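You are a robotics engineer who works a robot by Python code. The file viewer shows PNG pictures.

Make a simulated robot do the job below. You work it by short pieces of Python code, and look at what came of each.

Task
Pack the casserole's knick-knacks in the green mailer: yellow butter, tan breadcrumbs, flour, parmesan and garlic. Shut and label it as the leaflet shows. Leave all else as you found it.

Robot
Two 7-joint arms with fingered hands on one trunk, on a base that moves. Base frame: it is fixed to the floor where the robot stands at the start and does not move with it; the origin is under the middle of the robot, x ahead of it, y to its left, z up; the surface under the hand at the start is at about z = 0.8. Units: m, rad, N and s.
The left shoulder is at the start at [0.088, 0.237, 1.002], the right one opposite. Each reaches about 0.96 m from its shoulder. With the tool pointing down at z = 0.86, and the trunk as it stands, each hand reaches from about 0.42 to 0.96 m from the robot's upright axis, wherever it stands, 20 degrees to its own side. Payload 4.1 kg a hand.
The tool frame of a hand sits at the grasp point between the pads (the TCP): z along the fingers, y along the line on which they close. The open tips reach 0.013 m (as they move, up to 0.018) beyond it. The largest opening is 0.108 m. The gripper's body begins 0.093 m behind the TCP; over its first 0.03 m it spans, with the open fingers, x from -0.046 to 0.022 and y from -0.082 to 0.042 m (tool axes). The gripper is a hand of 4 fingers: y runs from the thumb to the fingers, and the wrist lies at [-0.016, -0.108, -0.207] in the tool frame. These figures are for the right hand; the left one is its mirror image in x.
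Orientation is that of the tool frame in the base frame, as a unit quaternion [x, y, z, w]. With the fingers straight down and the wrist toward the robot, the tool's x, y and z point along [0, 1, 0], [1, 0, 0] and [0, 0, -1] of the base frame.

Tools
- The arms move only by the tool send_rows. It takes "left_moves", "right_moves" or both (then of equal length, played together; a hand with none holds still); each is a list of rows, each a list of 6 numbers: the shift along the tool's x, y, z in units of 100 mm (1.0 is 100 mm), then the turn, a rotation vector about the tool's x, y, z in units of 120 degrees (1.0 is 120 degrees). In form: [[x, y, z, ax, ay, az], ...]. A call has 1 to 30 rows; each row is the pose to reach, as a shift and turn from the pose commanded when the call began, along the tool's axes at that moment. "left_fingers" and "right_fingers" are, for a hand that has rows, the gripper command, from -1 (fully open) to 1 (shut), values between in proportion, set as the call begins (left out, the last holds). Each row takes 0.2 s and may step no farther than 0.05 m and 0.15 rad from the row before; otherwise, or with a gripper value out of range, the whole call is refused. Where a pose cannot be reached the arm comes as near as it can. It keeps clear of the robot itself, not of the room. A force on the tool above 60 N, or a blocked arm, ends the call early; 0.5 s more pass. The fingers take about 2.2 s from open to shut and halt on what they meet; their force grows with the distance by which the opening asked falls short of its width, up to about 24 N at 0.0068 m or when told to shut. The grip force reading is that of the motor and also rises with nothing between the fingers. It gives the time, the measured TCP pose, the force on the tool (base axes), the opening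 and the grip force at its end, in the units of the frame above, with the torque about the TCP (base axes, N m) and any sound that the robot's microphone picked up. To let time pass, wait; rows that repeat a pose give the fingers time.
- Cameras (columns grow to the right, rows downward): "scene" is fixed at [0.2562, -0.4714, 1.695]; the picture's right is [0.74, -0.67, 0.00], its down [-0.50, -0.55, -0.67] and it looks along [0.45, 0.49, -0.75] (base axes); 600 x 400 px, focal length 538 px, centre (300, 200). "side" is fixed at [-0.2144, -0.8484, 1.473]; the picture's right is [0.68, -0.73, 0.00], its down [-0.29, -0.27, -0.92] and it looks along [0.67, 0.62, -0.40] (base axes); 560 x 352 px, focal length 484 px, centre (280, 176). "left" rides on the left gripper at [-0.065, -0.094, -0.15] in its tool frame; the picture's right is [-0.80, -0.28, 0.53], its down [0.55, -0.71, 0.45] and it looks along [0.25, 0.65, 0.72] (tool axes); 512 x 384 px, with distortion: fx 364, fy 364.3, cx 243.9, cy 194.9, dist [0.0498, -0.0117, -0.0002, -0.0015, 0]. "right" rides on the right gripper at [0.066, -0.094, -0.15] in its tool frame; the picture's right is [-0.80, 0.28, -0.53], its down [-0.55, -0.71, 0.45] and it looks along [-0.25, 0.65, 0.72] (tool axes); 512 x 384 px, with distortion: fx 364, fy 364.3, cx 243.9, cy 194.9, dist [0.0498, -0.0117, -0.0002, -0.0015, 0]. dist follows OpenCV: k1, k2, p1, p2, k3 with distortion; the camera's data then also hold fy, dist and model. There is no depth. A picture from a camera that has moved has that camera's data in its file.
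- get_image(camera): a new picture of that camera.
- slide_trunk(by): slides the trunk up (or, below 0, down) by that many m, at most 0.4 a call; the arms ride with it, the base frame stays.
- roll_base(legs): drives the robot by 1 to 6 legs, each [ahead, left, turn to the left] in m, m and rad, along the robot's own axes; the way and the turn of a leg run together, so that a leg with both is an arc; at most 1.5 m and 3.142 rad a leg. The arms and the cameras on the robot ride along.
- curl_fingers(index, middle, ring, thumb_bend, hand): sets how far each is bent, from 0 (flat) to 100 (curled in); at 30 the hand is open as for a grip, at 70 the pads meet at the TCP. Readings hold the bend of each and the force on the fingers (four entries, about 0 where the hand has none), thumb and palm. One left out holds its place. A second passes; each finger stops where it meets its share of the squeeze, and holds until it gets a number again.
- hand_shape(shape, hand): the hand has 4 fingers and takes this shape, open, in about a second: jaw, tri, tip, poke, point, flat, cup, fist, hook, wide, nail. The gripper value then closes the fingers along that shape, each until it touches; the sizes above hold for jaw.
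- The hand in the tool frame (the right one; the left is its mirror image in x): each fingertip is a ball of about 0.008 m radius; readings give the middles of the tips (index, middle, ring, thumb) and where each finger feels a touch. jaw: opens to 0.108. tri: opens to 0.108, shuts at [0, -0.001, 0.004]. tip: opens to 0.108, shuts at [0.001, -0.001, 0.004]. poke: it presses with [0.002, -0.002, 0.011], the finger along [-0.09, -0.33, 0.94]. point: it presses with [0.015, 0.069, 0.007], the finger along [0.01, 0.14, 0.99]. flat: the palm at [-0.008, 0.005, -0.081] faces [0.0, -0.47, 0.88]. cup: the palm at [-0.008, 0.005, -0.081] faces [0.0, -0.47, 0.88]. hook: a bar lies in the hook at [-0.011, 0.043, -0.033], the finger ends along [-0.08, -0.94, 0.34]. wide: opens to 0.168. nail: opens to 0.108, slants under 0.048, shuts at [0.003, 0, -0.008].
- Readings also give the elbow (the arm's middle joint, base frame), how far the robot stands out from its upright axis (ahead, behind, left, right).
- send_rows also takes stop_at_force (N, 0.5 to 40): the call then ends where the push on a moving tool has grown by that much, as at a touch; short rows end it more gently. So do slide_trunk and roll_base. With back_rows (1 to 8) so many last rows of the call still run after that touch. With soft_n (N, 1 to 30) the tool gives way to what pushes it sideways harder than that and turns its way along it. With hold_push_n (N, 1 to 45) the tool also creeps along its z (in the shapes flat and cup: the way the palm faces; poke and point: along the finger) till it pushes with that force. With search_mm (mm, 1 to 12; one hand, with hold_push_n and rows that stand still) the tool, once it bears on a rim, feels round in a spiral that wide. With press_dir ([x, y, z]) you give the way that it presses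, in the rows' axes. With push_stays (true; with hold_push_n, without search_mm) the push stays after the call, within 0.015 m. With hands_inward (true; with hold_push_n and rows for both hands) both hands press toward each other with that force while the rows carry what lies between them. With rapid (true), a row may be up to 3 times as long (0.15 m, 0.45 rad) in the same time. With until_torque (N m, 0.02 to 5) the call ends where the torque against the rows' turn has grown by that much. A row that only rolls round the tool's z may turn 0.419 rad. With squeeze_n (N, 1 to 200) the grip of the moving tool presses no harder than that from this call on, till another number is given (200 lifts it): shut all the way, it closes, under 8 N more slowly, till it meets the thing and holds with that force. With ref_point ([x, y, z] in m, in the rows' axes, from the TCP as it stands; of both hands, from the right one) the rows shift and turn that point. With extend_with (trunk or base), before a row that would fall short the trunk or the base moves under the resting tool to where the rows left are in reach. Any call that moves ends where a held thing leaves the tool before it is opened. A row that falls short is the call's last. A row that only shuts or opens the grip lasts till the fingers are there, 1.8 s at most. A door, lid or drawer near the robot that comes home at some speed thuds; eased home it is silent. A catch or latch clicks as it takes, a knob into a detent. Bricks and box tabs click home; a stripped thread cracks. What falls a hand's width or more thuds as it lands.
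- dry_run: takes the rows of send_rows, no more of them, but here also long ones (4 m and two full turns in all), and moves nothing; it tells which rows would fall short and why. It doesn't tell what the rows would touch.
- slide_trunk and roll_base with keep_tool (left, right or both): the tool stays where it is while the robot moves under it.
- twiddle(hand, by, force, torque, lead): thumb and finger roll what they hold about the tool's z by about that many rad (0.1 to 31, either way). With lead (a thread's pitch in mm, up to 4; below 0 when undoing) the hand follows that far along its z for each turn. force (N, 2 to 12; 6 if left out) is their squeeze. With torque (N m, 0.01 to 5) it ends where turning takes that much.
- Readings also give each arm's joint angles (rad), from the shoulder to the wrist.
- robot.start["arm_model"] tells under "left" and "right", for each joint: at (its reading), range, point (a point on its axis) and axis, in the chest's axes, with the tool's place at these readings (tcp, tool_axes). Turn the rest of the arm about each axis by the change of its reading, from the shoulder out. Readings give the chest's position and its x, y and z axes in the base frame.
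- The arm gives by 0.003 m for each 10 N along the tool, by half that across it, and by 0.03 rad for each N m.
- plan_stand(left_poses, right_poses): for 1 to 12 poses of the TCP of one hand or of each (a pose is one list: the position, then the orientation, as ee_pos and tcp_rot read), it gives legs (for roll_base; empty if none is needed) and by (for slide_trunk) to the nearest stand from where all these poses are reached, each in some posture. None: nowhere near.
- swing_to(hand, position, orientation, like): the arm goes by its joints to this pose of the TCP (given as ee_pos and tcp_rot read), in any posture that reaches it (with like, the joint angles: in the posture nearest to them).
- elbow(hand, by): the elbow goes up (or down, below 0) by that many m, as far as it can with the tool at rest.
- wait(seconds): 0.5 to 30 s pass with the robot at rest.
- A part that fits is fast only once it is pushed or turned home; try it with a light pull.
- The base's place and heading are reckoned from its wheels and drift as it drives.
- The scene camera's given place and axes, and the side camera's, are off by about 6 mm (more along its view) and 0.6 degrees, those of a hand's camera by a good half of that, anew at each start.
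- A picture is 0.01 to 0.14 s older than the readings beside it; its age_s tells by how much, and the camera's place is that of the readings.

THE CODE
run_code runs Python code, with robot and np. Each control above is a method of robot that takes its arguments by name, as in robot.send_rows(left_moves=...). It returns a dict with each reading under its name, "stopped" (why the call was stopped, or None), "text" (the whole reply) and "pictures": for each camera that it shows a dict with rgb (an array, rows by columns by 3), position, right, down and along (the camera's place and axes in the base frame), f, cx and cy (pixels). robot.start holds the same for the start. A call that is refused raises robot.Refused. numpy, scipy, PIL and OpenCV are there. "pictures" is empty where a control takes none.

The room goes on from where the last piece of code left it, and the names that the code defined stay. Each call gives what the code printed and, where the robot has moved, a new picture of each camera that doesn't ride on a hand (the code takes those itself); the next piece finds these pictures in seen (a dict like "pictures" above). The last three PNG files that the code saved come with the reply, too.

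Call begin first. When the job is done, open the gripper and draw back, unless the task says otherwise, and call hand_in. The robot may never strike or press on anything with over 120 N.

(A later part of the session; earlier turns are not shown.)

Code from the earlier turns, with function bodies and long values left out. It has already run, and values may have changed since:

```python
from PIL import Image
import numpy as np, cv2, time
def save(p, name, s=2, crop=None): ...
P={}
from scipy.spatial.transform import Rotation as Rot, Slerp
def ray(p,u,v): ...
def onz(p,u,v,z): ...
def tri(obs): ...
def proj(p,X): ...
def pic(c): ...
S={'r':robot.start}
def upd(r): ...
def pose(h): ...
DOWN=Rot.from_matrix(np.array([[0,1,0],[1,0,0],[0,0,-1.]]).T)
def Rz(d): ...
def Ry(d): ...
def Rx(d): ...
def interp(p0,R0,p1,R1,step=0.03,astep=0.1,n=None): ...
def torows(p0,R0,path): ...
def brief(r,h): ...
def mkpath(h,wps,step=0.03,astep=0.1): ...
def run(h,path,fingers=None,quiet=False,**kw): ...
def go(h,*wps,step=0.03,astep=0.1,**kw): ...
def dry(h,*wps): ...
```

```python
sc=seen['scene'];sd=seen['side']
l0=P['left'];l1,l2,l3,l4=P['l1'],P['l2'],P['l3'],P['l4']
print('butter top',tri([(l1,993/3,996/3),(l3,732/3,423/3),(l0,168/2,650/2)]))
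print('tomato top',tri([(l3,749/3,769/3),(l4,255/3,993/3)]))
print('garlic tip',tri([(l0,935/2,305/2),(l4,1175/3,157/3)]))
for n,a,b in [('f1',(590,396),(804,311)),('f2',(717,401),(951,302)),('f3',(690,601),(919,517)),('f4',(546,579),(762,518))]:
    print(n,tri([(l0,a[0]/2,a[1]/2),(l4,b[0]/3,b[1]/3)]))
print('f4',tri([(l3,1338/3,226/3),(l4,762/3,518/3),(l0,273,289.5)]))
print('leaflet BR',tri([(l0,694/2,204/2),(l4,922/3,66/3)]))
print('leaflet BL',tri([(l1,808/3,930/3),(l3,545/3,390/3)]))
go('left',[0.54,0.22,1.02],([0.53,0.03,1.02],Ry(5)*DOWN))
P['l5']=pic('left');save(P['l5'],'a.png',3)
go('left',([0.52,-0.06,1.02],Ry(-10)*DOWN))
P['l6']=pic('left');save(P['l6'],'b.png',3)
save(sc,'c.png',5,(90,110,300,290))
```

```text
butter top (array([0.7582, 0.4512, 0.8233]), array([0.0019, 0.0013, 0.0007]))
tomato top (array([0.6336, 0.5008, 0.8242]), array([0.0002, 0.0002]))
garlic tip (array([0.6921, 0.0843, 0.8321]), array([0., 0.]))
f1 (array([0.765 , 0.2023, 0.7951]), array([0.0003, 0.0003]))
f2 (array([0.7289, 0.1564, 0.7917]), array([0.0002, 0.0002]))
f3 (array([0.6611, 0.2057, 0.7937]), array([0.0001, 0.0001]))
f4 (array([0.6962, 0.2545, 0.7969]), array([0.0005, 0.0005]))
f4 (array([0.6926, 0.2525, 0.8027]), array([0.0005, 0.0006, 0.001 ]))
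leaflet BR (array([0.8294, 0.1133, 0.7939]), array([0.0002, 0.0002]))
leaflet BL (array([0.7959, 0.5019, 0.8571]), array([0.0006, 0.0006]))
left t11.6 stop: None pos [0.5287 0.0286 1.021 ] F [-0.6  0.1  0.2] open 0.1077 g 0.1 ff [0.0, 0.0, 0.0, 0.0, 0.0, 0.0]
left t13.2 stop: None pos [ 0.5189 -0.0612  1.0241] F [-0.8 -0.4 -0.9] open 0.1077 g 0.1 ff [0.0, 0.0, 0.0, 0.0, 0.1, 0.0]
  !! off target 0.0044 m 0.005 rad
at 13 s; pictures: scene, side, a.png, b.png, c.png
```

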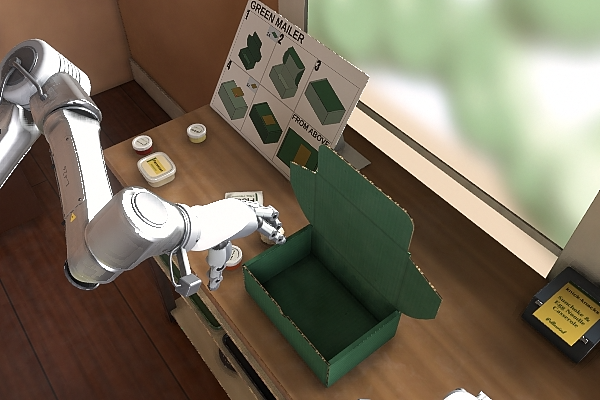

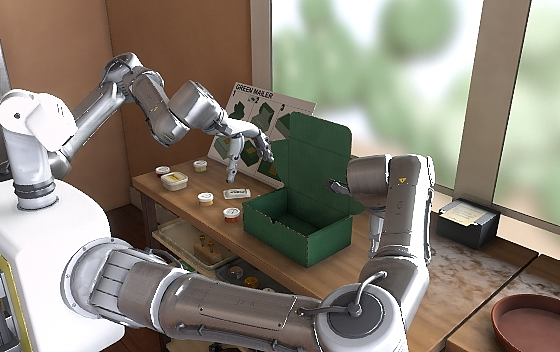

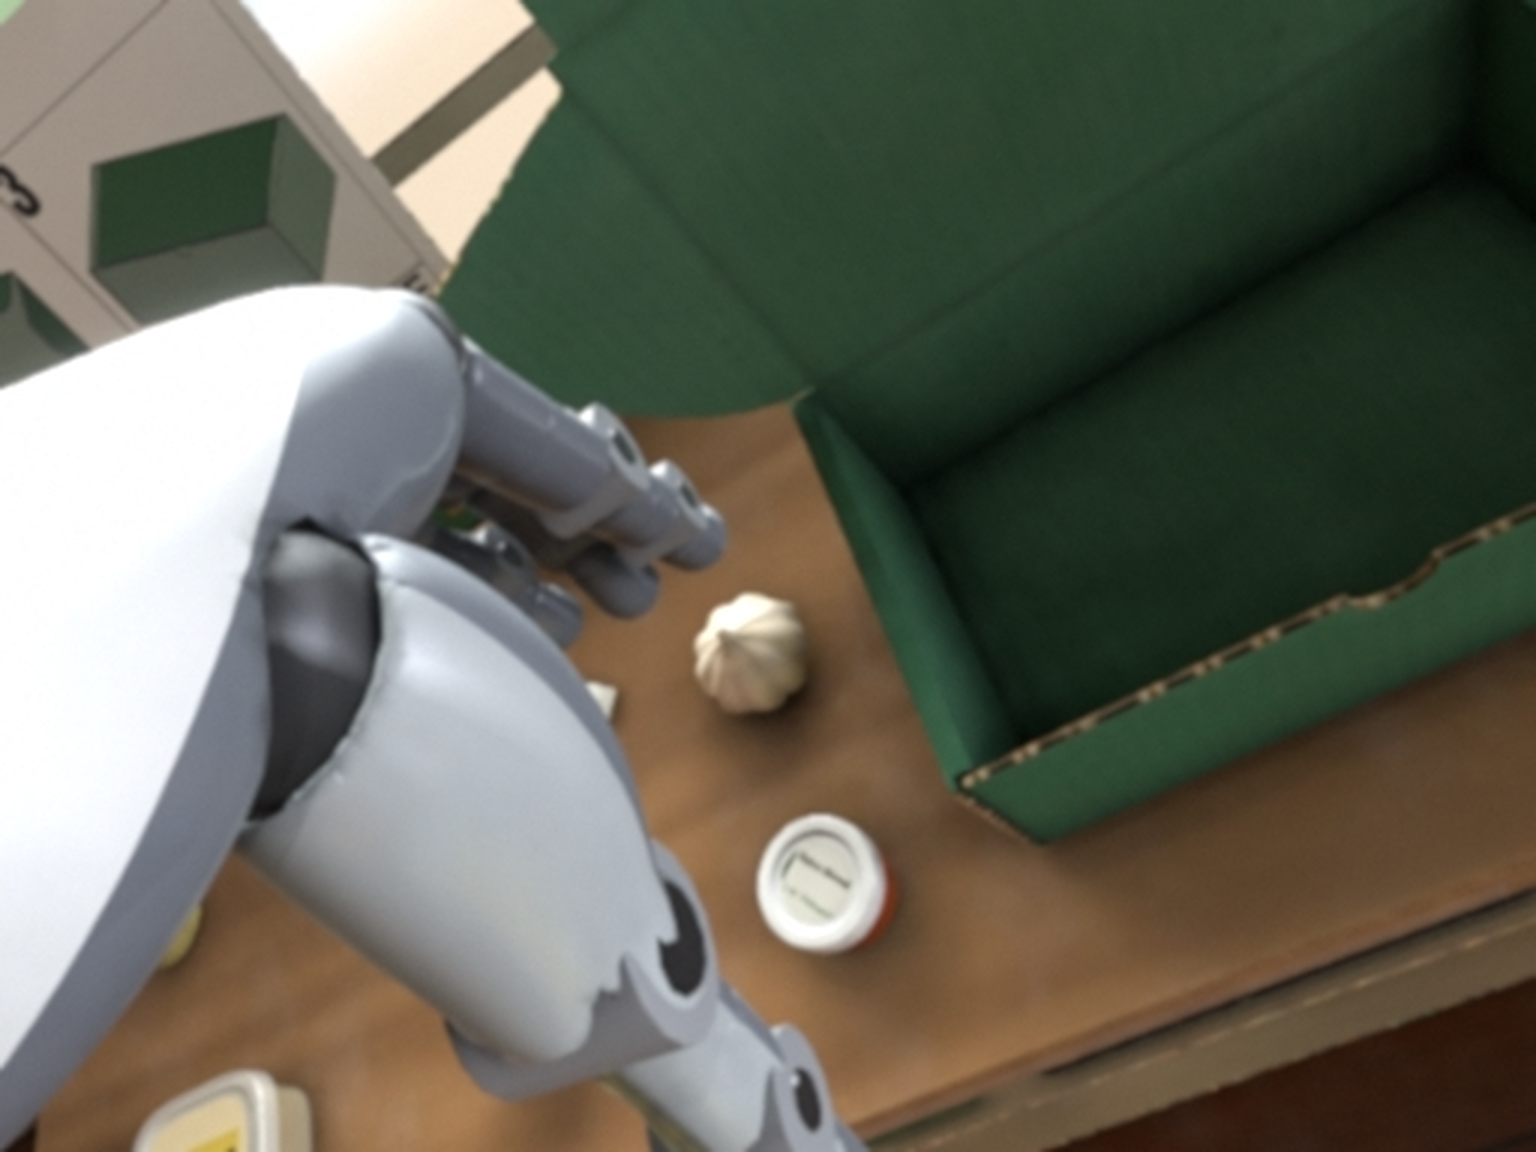

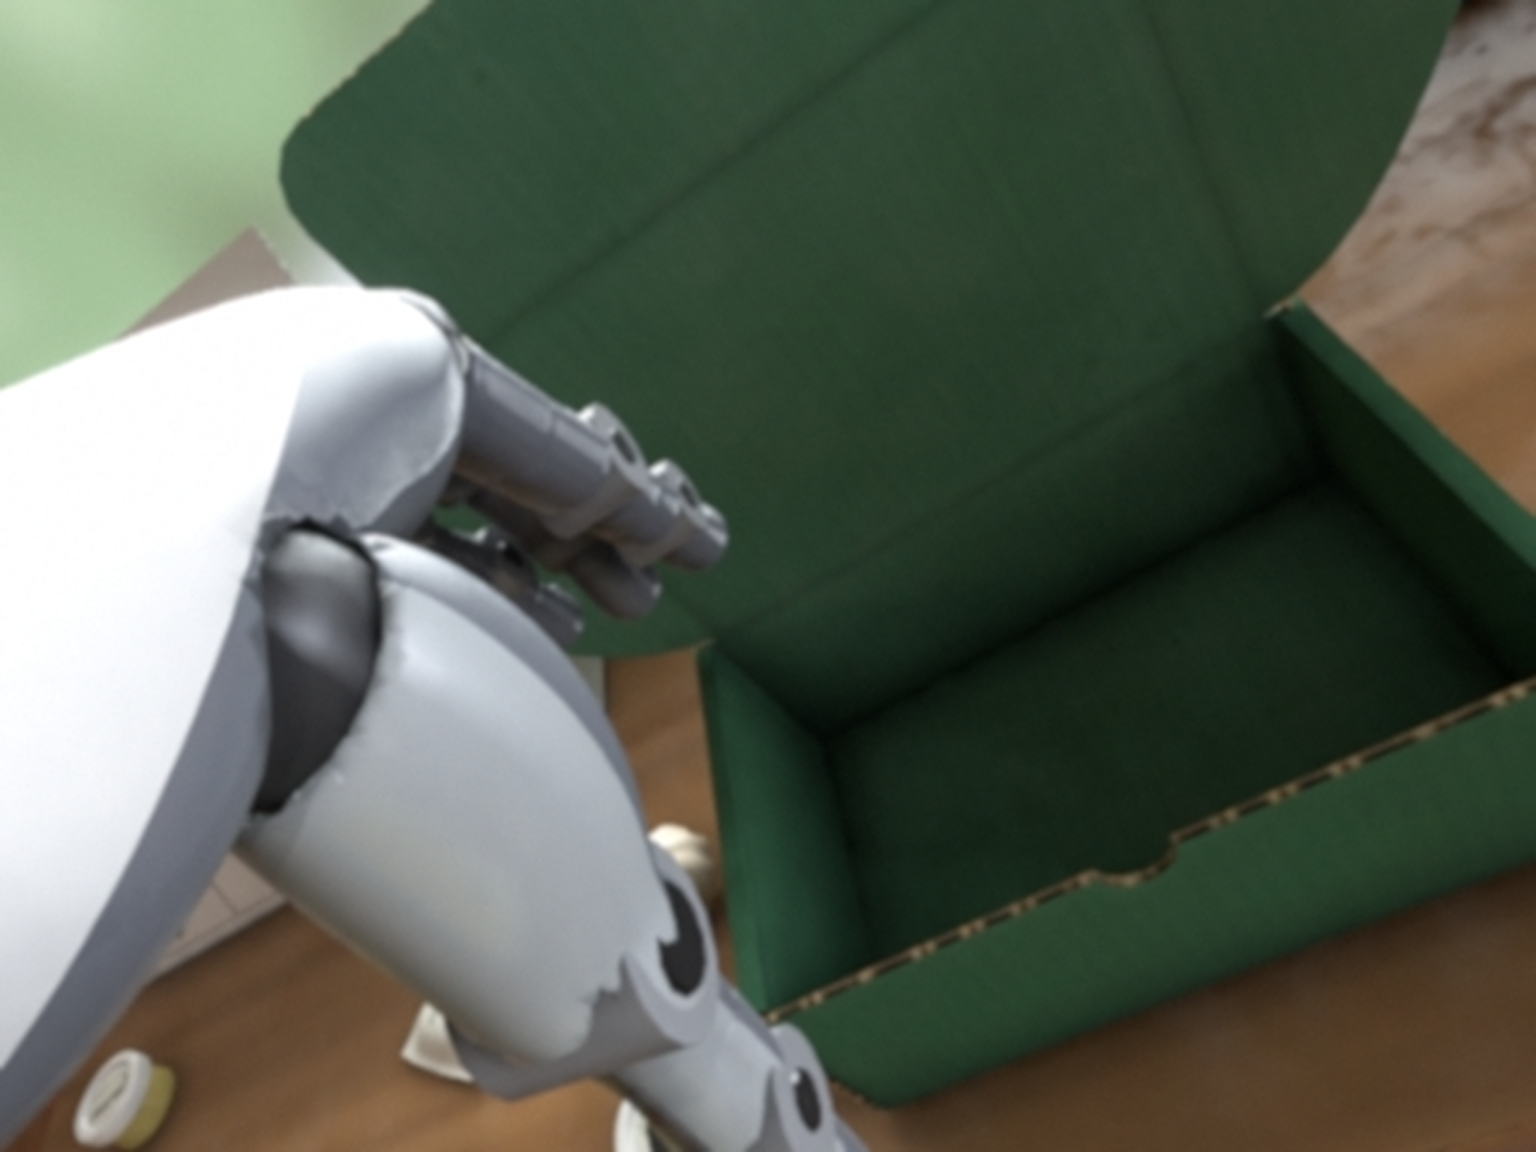

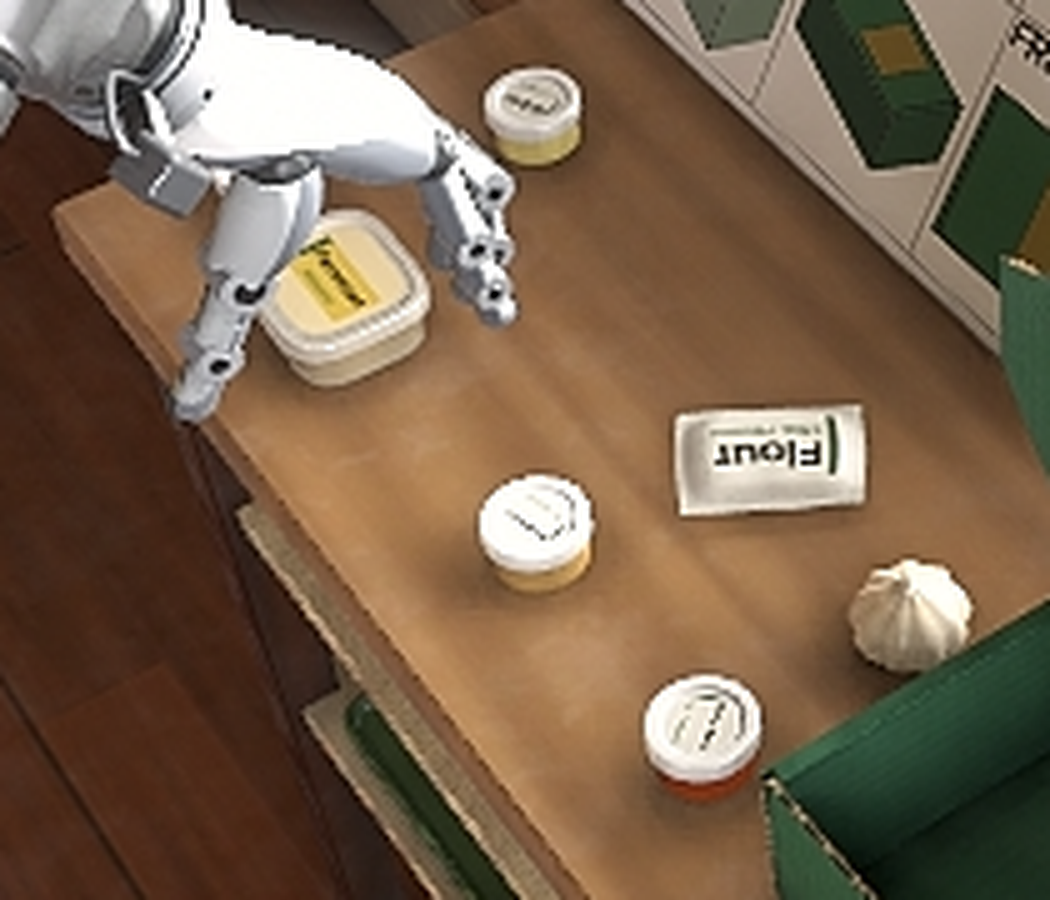

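```python
go('left',([0.53,0.25,1.0],DOWN))
go('right',[0.56,-0.41,1.02],([0.54,-0.27,1.04],Ry(-5)*DOWN))
P['r1']=pic('right');save(P['r1'],'a.png',3)
go('right',([0.70,-0.48,1.04],Ry(-5)*DOWN))
P['r2']=pic('right');save(P['r2'],'b.png',3)
P['scene2']=pic('scene');P['side2']=pic('side')
```

```text
left t16.0 stop: None pos [0.5314 0.2515 0.996 ] F [0.4 0.7 0.2] open 0.1077 g 0.0 ff [0.0, 0.0, 0.0, 0.0, 0.0, 0.0]
  !! off target 0.0045 m 0.002 rad
right t18.3 stop: None pos [ 0.5414 -0.2698  1.0389] F [-1.  -1.1 -0.1] open 0.1076 g 0.0 ff [0.1, 0.0, 0.1, 0.0, 0.0, 0.0]
right t21.5 stop: None pos [ 0.691  -0.4693  1.0399] F [-0.3  0.7  0.5] open 0.1076 g 0.1 ff [0.0, 0.1, 0.0, 0.0, 0.1, 0.1]
  !! off target 0.0140 m 0.003 rad
at 22 s; pictures: scene, side, a.png, b.png
```

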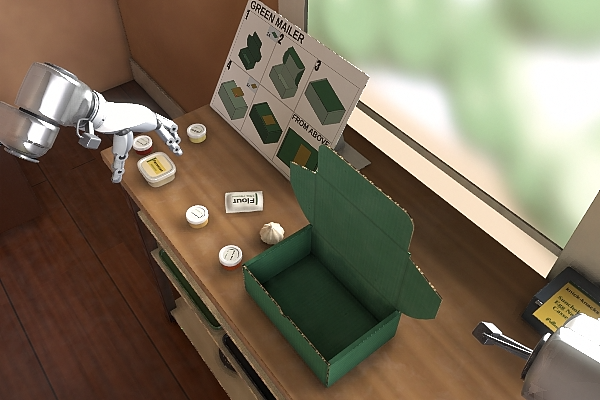

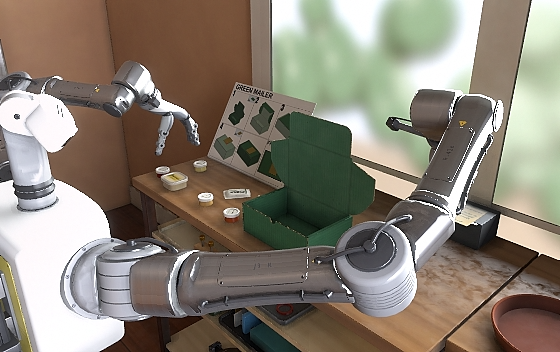

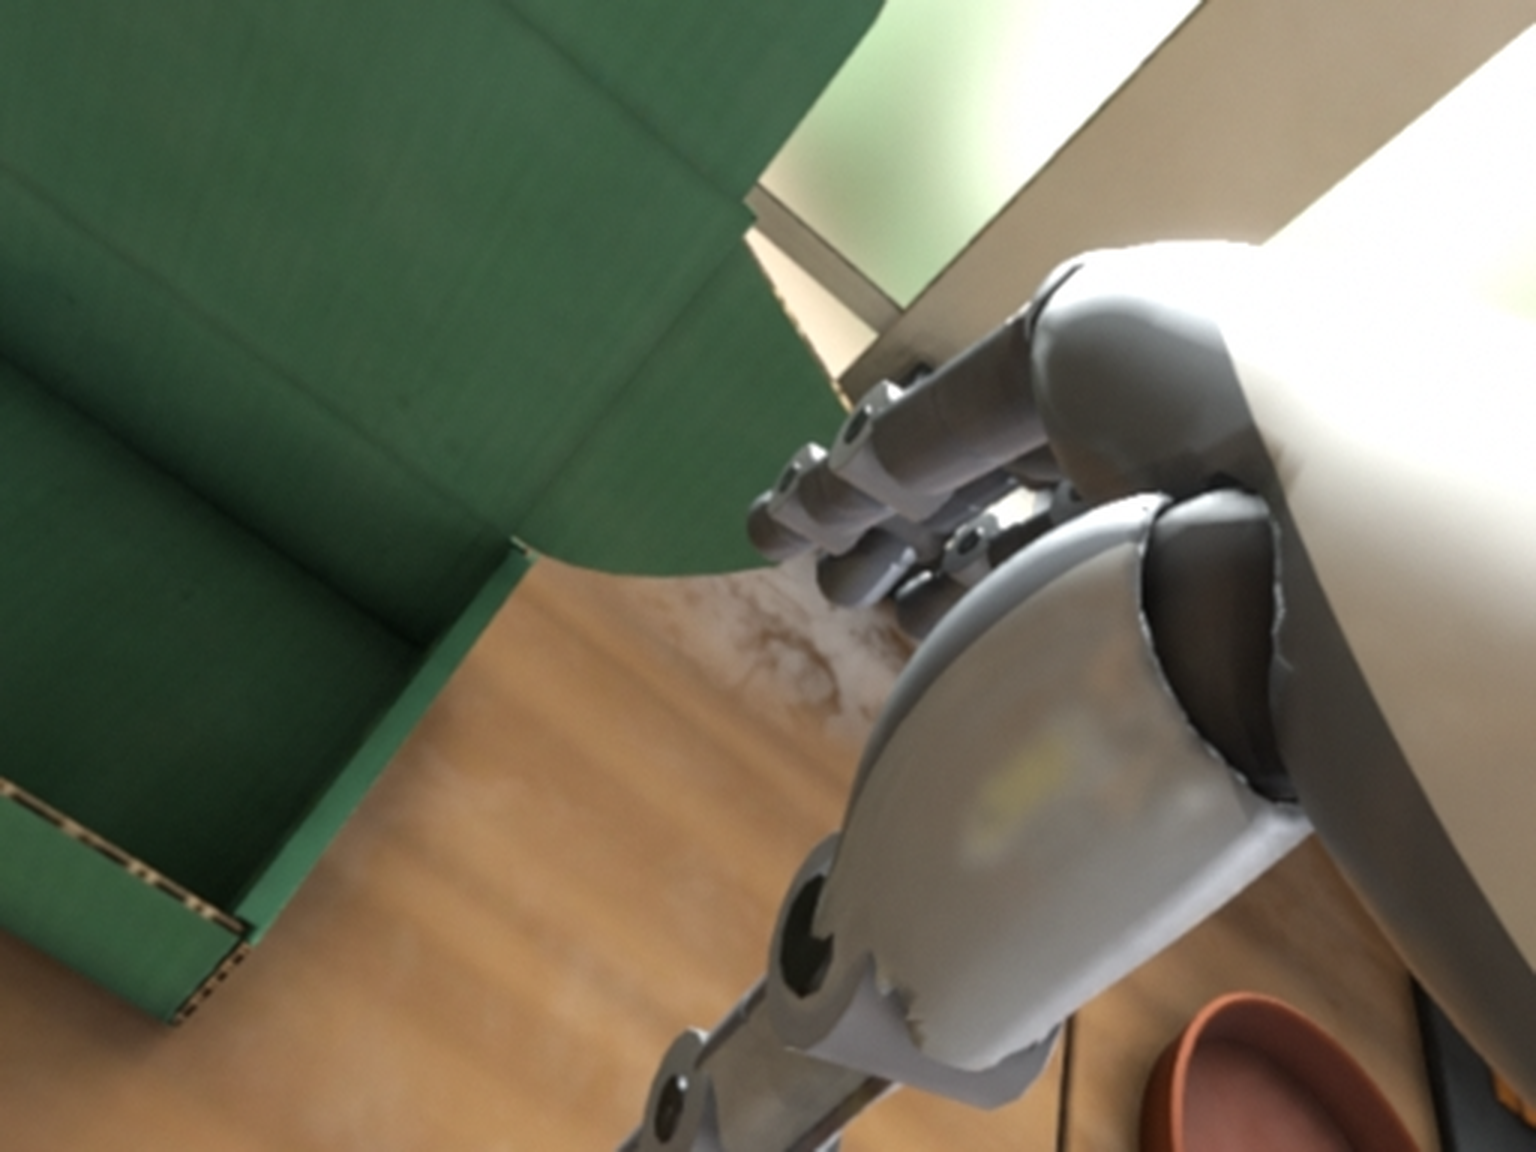

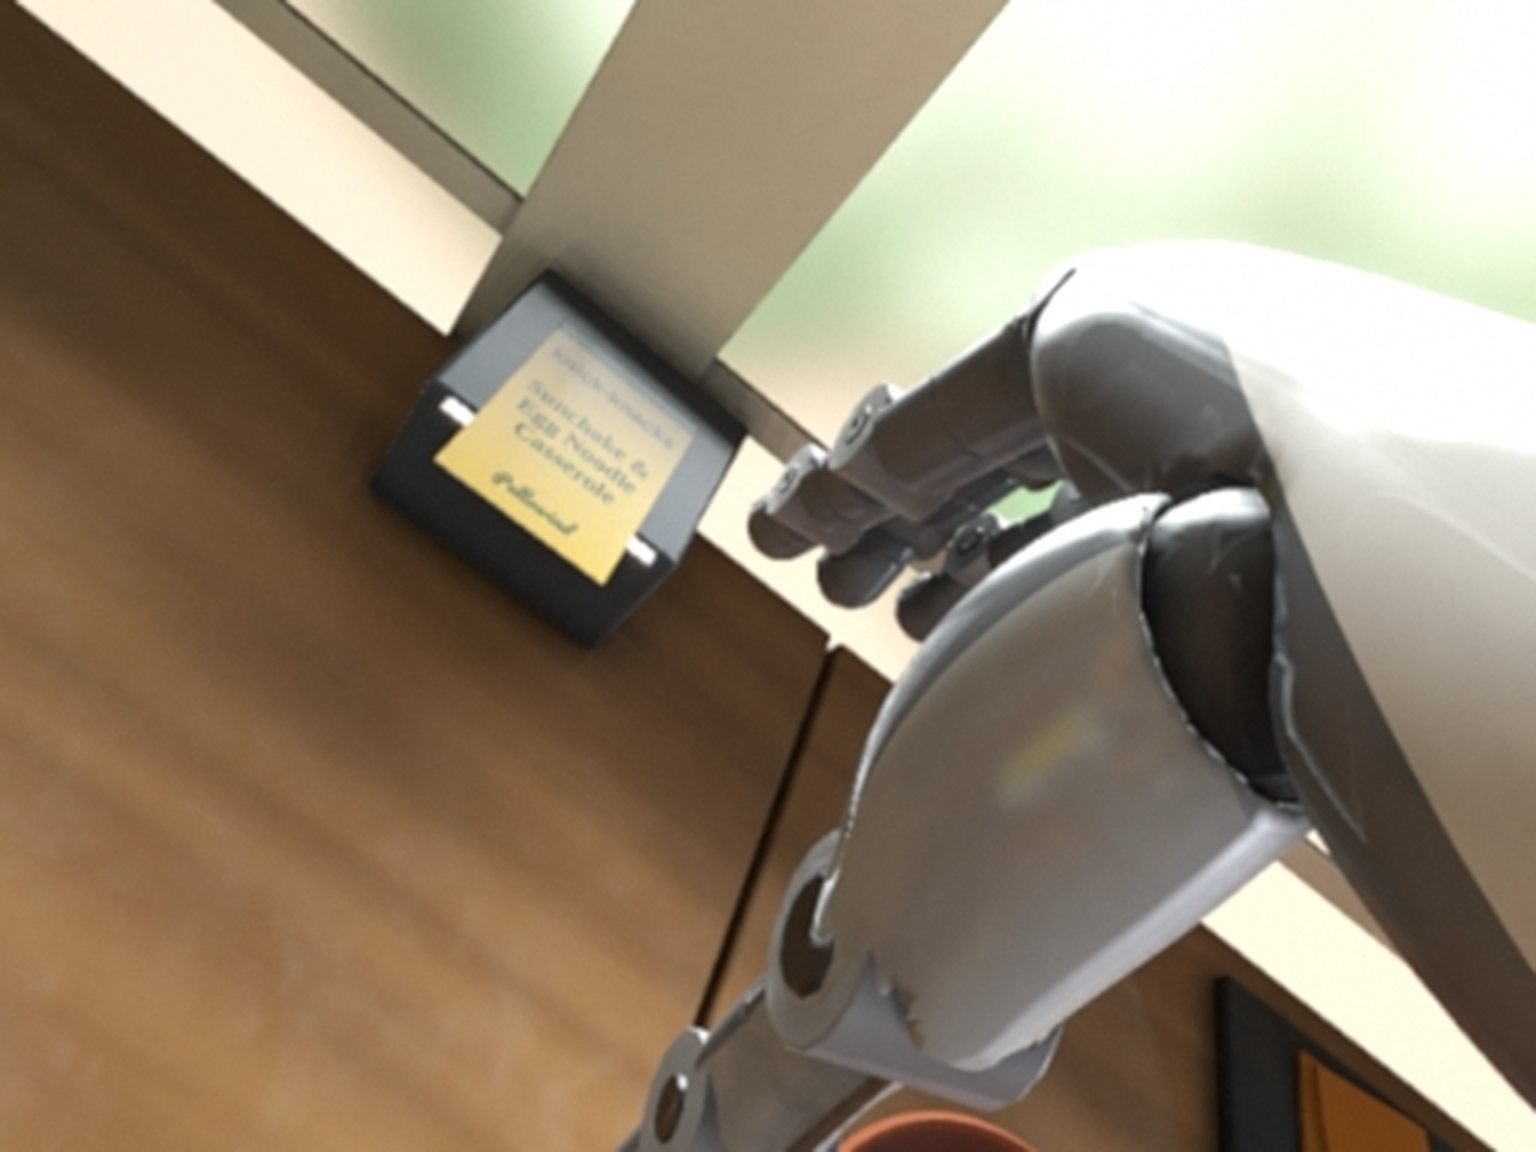

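```python
print(S['r']['text'])
save(P['scene'],'a.png',6,(230,130,460,400))
save(P['side2'],'b.png',8,(230,100,390,270))
save(P['scene'],'c.png',12,(510,255,600,375))
```

```text
time_s: 21.5
left_ee_pos: [0.5314, 0.2527, 0.9959]
left_tcp_rot: [0.707, 0.708, 0.0, 0.001]
left_wrist_force: [0.5, 0.2, 0.1]
left_moment: [0.03, -0.01, 0.01]
left_opening: 0.1077
left_grasp_force: 0.1
left_shape: jaw
left_bend: [30.0, 30.0, 30.0, 30.0]
left_finger forces: [0.0, 0.1, 0.0, 0.0, 0.0, 0.0]
left_fingertips: [[-0.0094, 0.0608, 0.0042], [0.01, 0.0619, 0.0038], [0.0284, 0.0622, -0.0005], [0.0076, -0.0605, 0.002]]
left_joint angles: [1.674, 1.529, -1.159, 2.416, 1.45, -1.405, 1.323]
left_elbow: [0.2433, 0.5592, 1.1473]
right_ee_pos: [0.691, -0.4693, 1.0399]
right_tcp_rot: [0.707, 0.706, 0.03, 0.03]
right_wrist_force: [-0.3, 0.7, 0.5]
right_moment: [0.0, 0.01, 0.0]
right_opening: 0.1076
right_grasp_force: 0.1
right_shape: jaw
right_bend: [30.0, 30.0, 30.0, 30.0]
right_finger forces: [0.0, 0.1, 0.0, 0.0, 0.1, 0.1]
right_fingertips: [[0.0093, 0.0605, 0.0044], [-0.0103, 0.062, 0.0045], [-0.028, 0.0621, 0.0003], [-0.0067, -0.0605, 0.0022]]
right_joint angles: [1.356, 1.429, -0.798, 1.232, -1.642, 1.326, -3.007]
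right_elbow: [0.2736, -0.5602, 1.0919]
right hand out of reach, approached as far as the arm can: row 9 (row 9: joint 7 at its end (1 is at the shoulder); short by 0.014 m and 0.0 rad)
right joints allow a turn about the tool's z of: [2.269, 0.0]
trunk travel left (down, up): [-0.5, 0.44]
robot x, y, heading: [0.0039, -0.0012, 0.002]
stands out: [0.77, 0.289, 0.629, 0.629]
chest position: [0.0033, -0.0014, 0.9916]
chest axes: [[1.0, 0.0, -0.0035], [0.0, 1.0, 0.0006], [0.0035, -0.0006, 1.0]]
at 22 s; pictures: a.png, b.png, c.png
```

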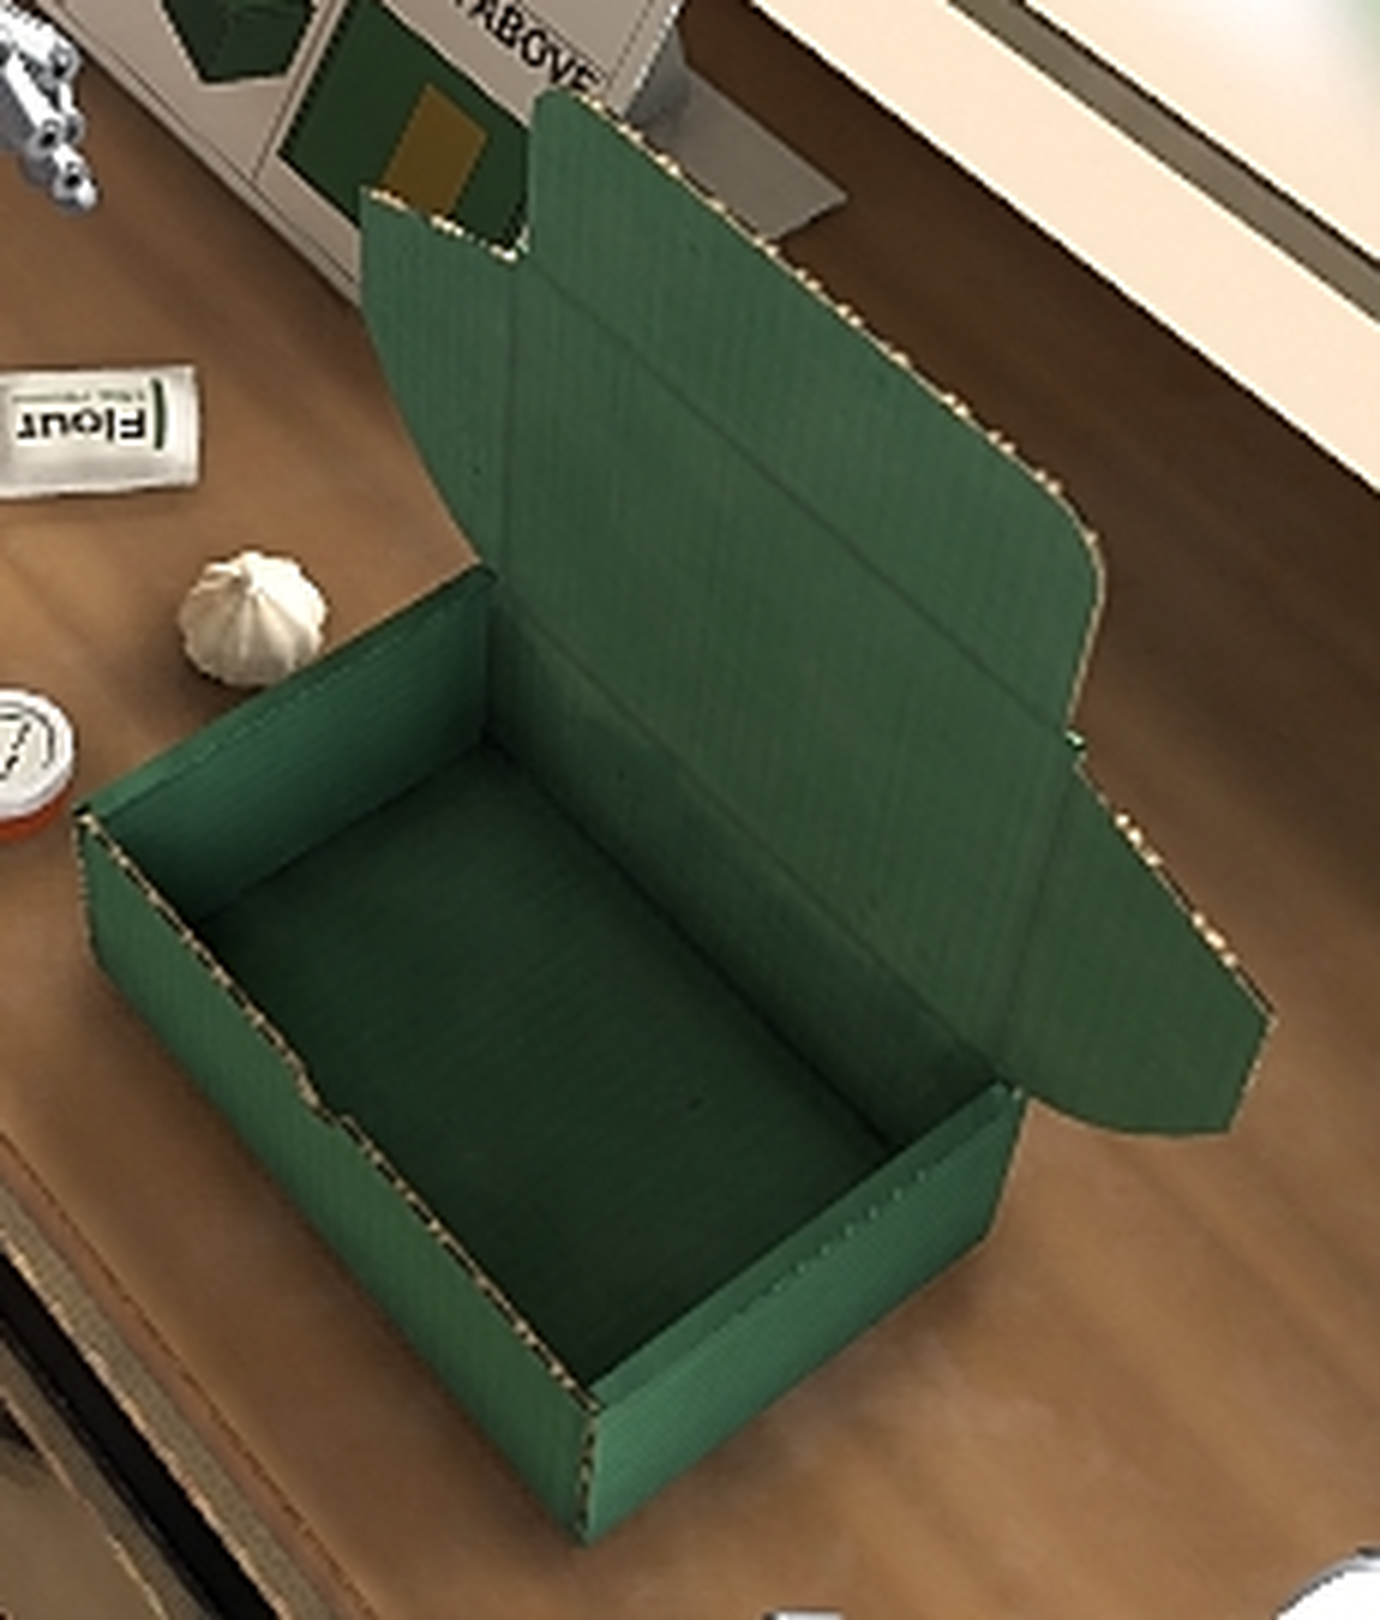

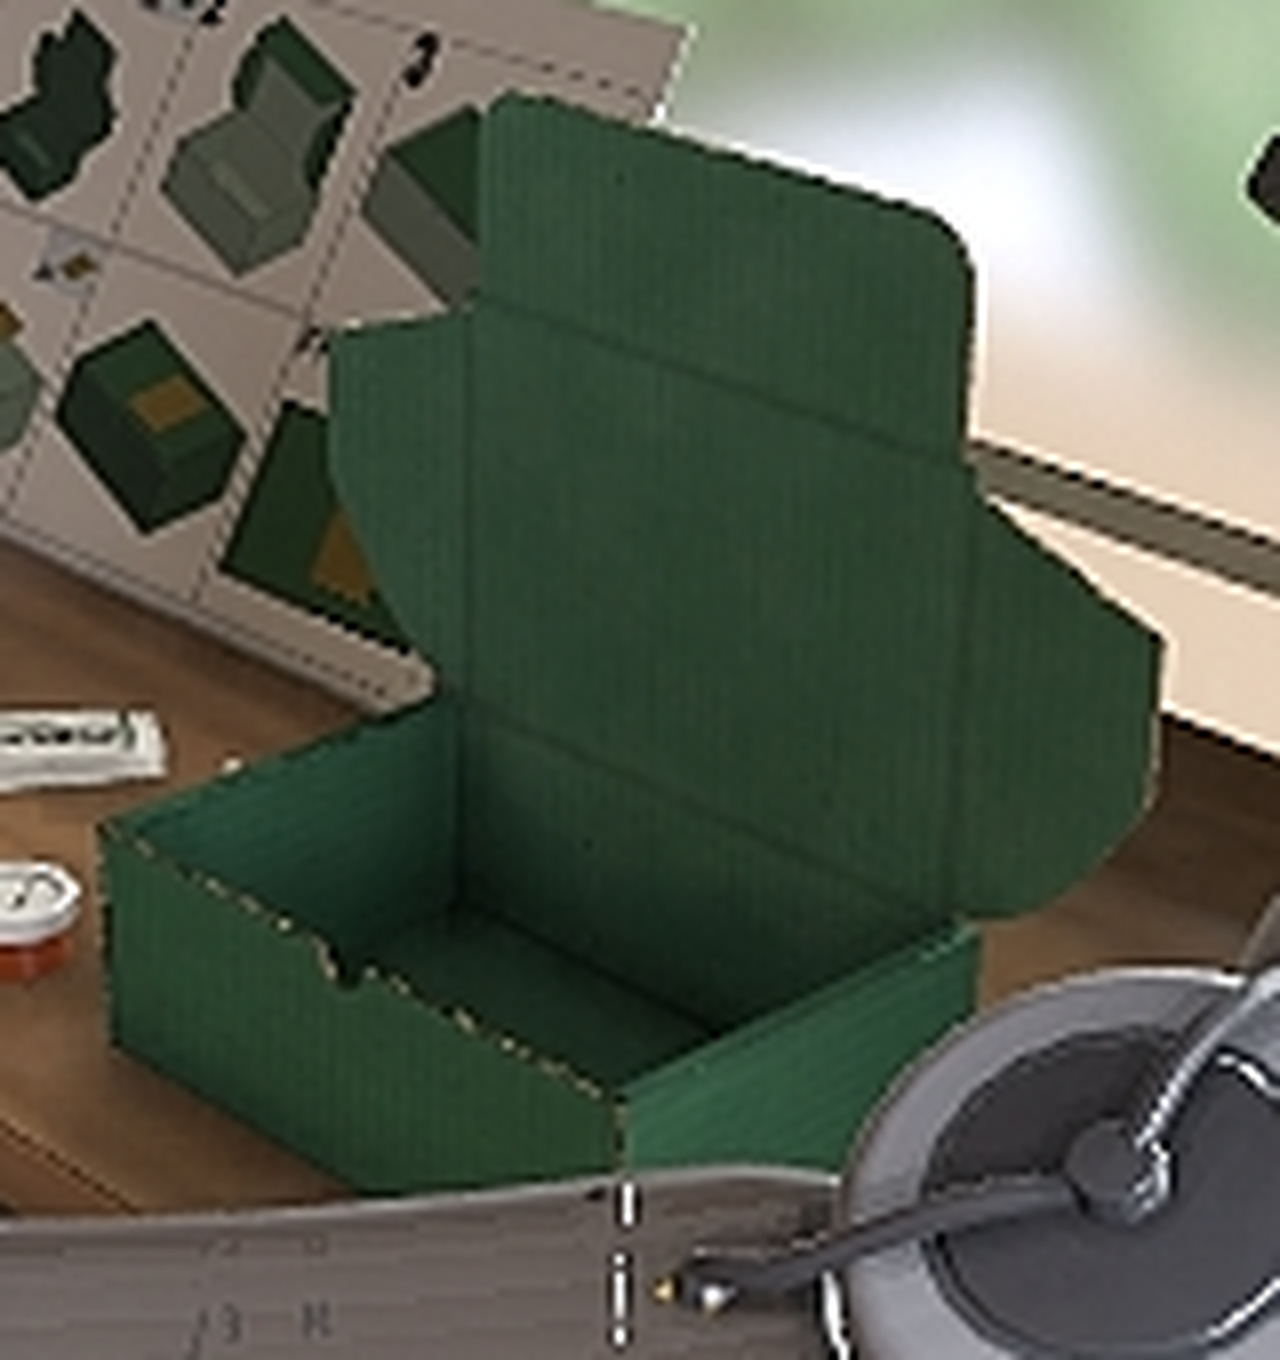

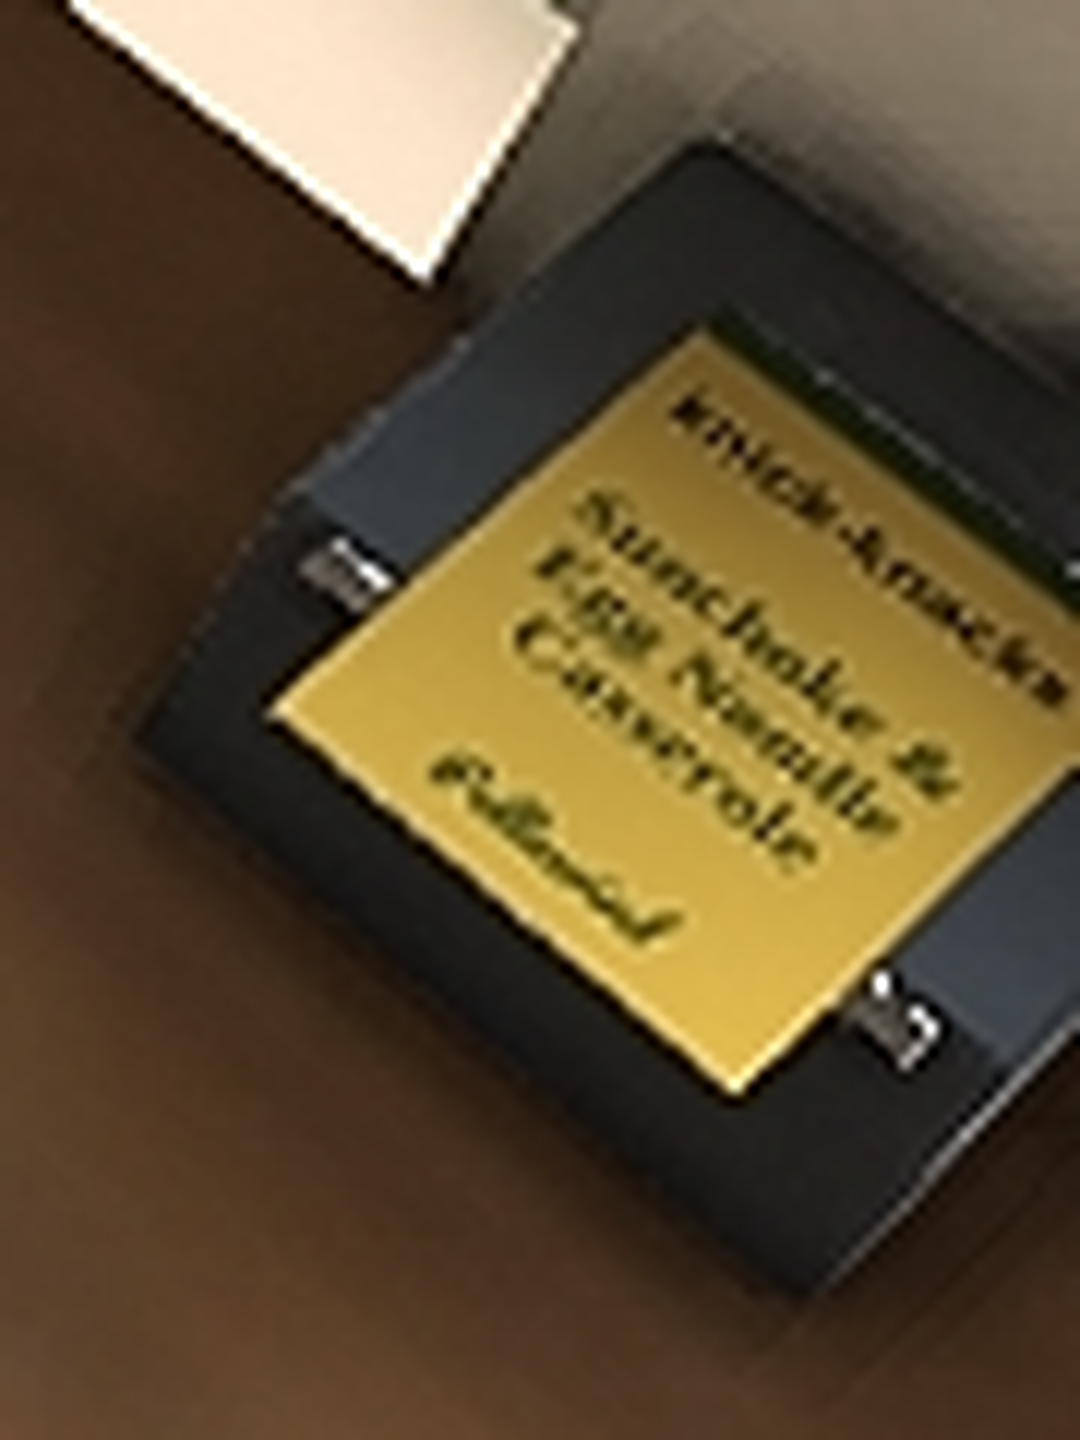

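```python
from scipy.optimize import least_squares
sc=P['scene'];sd=P['side'];l5,l6,r1,r2,r0=P['l5'],P['l6'],P['r1'],P['r2'],P['right']
def A6(u,v): return ('scene',sc,230+u/6,130+v/6)
def A25(u,v): return ('scene',sc,u/2.5,v/2.5)
def A5(u,v): return ('scene',sc,90+u/5,110+v/5)
def A12(u,v): return ('scene',sc,510+u/12,255+v/12)
def B8(u,v): return ('side',sd,230+u/8,100+v/8)
def B4(u,v): return ('side',sd,120+u/4,60+v/4)
def L(p,u,v,s=3): return ('left',p,u/s,v/s)
def Rr(p,u,v,s=3): return ('right',p,u/s,v/s)
OBS={
'FLt':[A6(76,812),B8(98,822),L(l5,955,786)],
'FLb':[A6(93,955),B8(112,1040),L(l5,1045,843),L(l6,888,1108)],
'FRt':[A6(598,1414),B8(622,1102),Rr(r1,250,935)],
'FRb':[A6(585,1545),B4(750,830),Rr(r1,175,1024)],
'BRt':[A6(1025,1098),B8(980,930),L(l6,1302,300),Rr(r1,533,562)],
'BRb':[A6(988,1245),B4(922,738),Rr(r0,98,143,2)],
'BLt':[A6(478,566),L(l5,795,403),L(l6,698,650)],
'nL':[L(l5,1345,598),L(l6,1093,873)],
'nR':[L(l5,1435,550),L(l6,1175,835)],
'lidR':[A6(1066,738),B8(966,462),Rr(r1,742,203)],
'lidL':[A6(530,250),B8(478,305),L(l5,556,52)],
'wingR':[A6(1276,1018),B8(1165,640)],
'wingR2':[A6(1230,1130),B8(1155,800),L(l6,1368,208)],
'wingL':[A6(362,188),B8(330,335)],
'butter':[L(l1,993,996),L(l3,732,423),L(l0,168,650,2),A5(533,100),L(l6,115,1097)],
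'tomato':[L(l3,749,769),L(l4,255,993),B4(171,435)],
'crumbs':[L(l4,918,677),A5(536,517),B4(342,544)],
'spice':[L(l4,1384,445),L(l5,819,882),A5(703,720),B4(447,602)],
'garlic':[L(l0,935,305,2),L(l4,1175,157),L(l5,722,636),A5(910,565),B8(232,766)],
'f1':[L(l0,590,396,2),L(l4,804,311),A5(863,404)],
'f2':[L(l0,717,401,2),L(l4,951,302),A5(866,503),L(l5,617,688)],
'f3':[L(l0,690,601,2),L(l4,919,517),A5(680,515)],
'f4':[L(l0,546,579,2),L(l4,762,518),L(l3,1338,226),A5(673,412),L(l6,402,1053)],
'leafTR':[A25(926,193),B4(788,175),L(l6,255,228)],
'labFL':[A12(268,712),Rr(r2,433,459),B4(1283,622),Rr(r0,570,74,2)],
'labFR':[A12(737,1095),Rr(r2,603,586),B4(1385,664),Rr(r0,669,164,2)],
'labBL':[A12(715,312),Rr(r2,560,325)],
'dFLb':[A12(133,740),Rr(r2,372,483),B4(1267,692),Rr(r0,493,117,2)],
'dFRb':[A12(805,1305),Rr(r2,592,648),B4(1427,757),Rr(r0,624,233,2)],
'sill':[A12(428,283),Rr(r2,448,335)],
}
CORR={c:np.zeros(6) for c in ['scene','side','left','right']}
def fix(c,p,x=None):
    x=CORR[c] if x is None else x
    M=np.stack([p['right'],p['down'],p['along']],1)
    U,_,Vt=np.linalg.svd(M);M=U@Vt
    q=dict(p);q['position']=np.array(p['position'])+M@x[:3]
    M2=M@Rot.from_rotvec(x[3:]).as_matrix()
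    q['right'],q['down'],q['along']=M2.T
    return q
st=robot.start
def tips(h,r=None):
    r=r or S['r'];return np.array(r[h+'_ee_pos'])+Rot.from_quat(r[h+'_tcp_rot']).apply(np.array(r[h+'_fingertips']))
KNOWN=[(tips('left',st)[0],L(l0,466,360,2)),(tips('right',st)[0],Rr(r0,519,352,2)),
 (tips('left',st)[3],A25(471,466)),(tips('left',st)[0],A25(606,403)),(tips('left',st)[3],B4(333,440))]
def bundle():
    names=list(OBS);cams=list(CORR)
    X0=np.array([tri([(p,u,v) for c,p,u,v in OBS[n]])[0] for n in names])
    def res(x):
        C={c:x[6*i:6*i+6] for i,c in enumerate(cams)};X=x[24:].reshape(-1,3);o=[]
        for n,Xi in zip(names,X):
            for c,p,u,v in OBS[n]: o+=list((proj(fix(c,p,C[c]),Xi)-[u,v])/(0.7 if c in('scene','side') else 1.0))
        for Xi,(c,p,u,v) in KNOWN: o+=list((proj(fix(c,p,C[c]),Xi)-[u,v])/2.0)
        for c in cams:
            k=1 if c in('scene','side') else .55
            o+=list(C[c][:3]/(k*np.array([.005,.005,.01])))+list(C[c][3:]/(k*0.008))
        return np.array(o)
    so=least_squares(res,np.r_[np.zeros(24),X0.ravel()],loss='soft_l1')
    for i,c in enumerate(cams): CORR[c]=so.x[6*i:6*i+6];print(c,CORR[c])
    X=dict(zip(names,so.x[24:].reshape(-1,3)))
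    for n in names: print(n,X[n],[round(float(np.linalg.norm(proj(fix(c,p),X[n])-[u,v])),1) for c,p,u,v in OBS[n]])
    for Xi,(c,p,u,v) in KNOWN: print(c,proj(fix(c,p),Xi)-[u,v])
    return X
X=bundle()
```

```text
scene [-0.0068 -0.0008 -0.001   0.0038  0.0076 -0.0012]
side [ 0.0005  0.0012  0.0001 -0.0006 -0.0056  0.0005]
left [ 0.0016  0.0001 -0.0069 -0.0025  0.0022 -0.0018]
right [-0.0026  0.0032  0.0036 -0.0017 -0.0037  0.0034]
FLt [0.562  0.0191 0.8864] [0.4, 0.5, 0.5]
FLb [0.5609 0.017  0.8075] [0.6, 1.2, 0.7, 0.7]
FRt [ 0.5436 -0.2253  0.8856] [0.2, 0.3, 0.2]
FRb [ 0.5428 -0.2263  0.8033] [0.1, 0.1, 0.1]
BRt [ 0.7003 -0.2398  0.885 ] [0.0, 0.3, 0.7, 1.5]
BRb [ 0.6973 -0.2422  0.8059] [0.5, 0.4, 0.5]
BLt [0.7156 0.0047 0.891 ] [0.3, 0.1, 0.4]
nL [ 0.5513 -0.0915  0.8922] [0.1, 0.1]
nR [ 0.5511 -0.1142  0.8905] [0.1, 0.1]
lidR [ 0.7005 -0.2237  1.0409] [0.1, 0.2, 0.1]
lidL [ 0.7195 -0.0087  1.0421] [0.1, 2.2, 0.4]
wingR [ 0.696  -0.3011  1.0067] [0.0, 0.0]
wingR2 [ 0.7389 -0.2826  0.8751] [1.4, 20.2, 3.2]
wingL [0.7277 0.0726 1.0032] [0.1, 0.2]
butter [0.7526 0.4485 0.8251] [0.5, 0.9, 0.5, 0.2, 0.6]
tomato [0.6282 0.4978 0.828 ] [0.1, 0.1, 0.2]
crumbs [0.5954 0.2246 0.8262] [0.3, 0.4, 0.1]
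spice [0.5819 0.0911 0.8274] [0.4, 1.0, 0.6, 0.8]
garlic [0.6833 0.083  0.842 ] [0.2, 0.2, 0.6, 2.7, 0.4]
f1 [0.7544 0.1984 0.8048] [0.3, 0.3, 0.4]
f2 [0.7182 0.1535 0.8031] [0.3, 0.2, 0.5, 0.4]
f3 [0.6531 0.2016 0.803 ] [0.5, 0.6, 0.2]
f4 [0.6873 0.2493 0.8068] [0.2, 0.6, 0.1, 0.7, 1.5]
leafTR [0.9652 0.0989 1.0643] [0.5, 0.3, 1.4]
labFL [ 0.8719 -0.3926  0.8762] [0.3, 0.2, 1.2, 0.2]
labFR [ 0.8649 -0.468   0.8772] [0.3, 1.1, 0.6, 0.7]
labBL [ 0.9833 -0.4015  0.8747] [0.5, 0.7]
dFLb [ 0.9089 -0.3749  0.8028] [1.1, 0.6, 0.6, 0.6]
dFRb [ 0.8969 -0.4915  0.8046] [0.3, 0.5, 0.2, 1.1]
sill [ 1.0185 -0.3602  0.8019] [0.2, 0.2]
left [0.49   1.3624]
right [-0.0251  0.239 ]
scene [ 1.1479 -0.3961]
scene [-0.0032  1.7679]
side [-0.5393  0.3185]
at 22 s; pictures: none, as the robot has not moved
```

```python
def cpic(c): return fix(c,pic(c))
def ortho(p,z,xr,yr,res=0.0003,grid=0.01,name=None):
    xs=np.arange(xr[1],xr[0],-res);ys=np.arange(yr[1],yr[0],-res)
    G=np.stack(list(np.meshgrid(xs,ys,indexing='ij'))+[np.full((len(xs),len(ys)),z)],-1)
    uv=proj(p,G.reshape(-1,3)).reshape(len(xs),len(ys),2).astype(np.float32)-0.5
    im=cv2.remap(p['rgb'],uv[...,0],uv[...,1],cv2.INTER_CUBIC);ov=im.copy()
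    for x in np.arange(np.ceil(xr[0]/grid)*grid,xr[1],grid):
        i=int(round((xr[1]-x)/res));cv2.line(ov,(0,i),(im.shape[1],i),(0,255,255),1);cv2.putText(im,'%.2f'%x,(2,i-2),0,.4,(255,0,0),1);cv2.putText(ov,'%.2f'%x,(2,i-2),0,.4,(255,0,0),1)
    for y in np.arange(np.ceil(yr[0]/grid)*grid,yr[1],grid):
        j=int(round((yr[1]-y)/res));cv2.line(ov,(j,0),(j,im.shape[0]),(0,255,255),1);cv2.putText(im,'%.2f'%y,(j+1,12),0,.35,(255,0,0),1);cv2.putText(ov,'%.2f'%y,(j+1,12),0,.35,(255,0,0),1)
    im=cv2.addWeighted(im,.75,ov,.25,0)
    if name: Image.fromarray(im).save(name)
    return im
print('tub label',tri([(fix('left',l3),940/3,657/3),(fix('scene',sc),90+322/5,110+235/5)]))
print('tub label',tri([(fix('left',l3),1129/3,653/3),(fix('scene',sc),90+335/5,110+322/5)]))
ortho(fix('left',l3),0.83,(0.55,0.80),(0.32,0.55),0.00022,name='a.png')
ortho(fix('left',l4),0.825,(0.53,0.78),(0.03,0.28),0.00022,name='b.png');
```

```text
tub label (array([0.6197, 0.4226, 0.8385]), array([0.0017, 0.0017]))
tub label (array([0.5945, 0.3763, 0.8317]), array([0.0002, 0.0002]))
at 22 s; pictures: a.png, b.png
```

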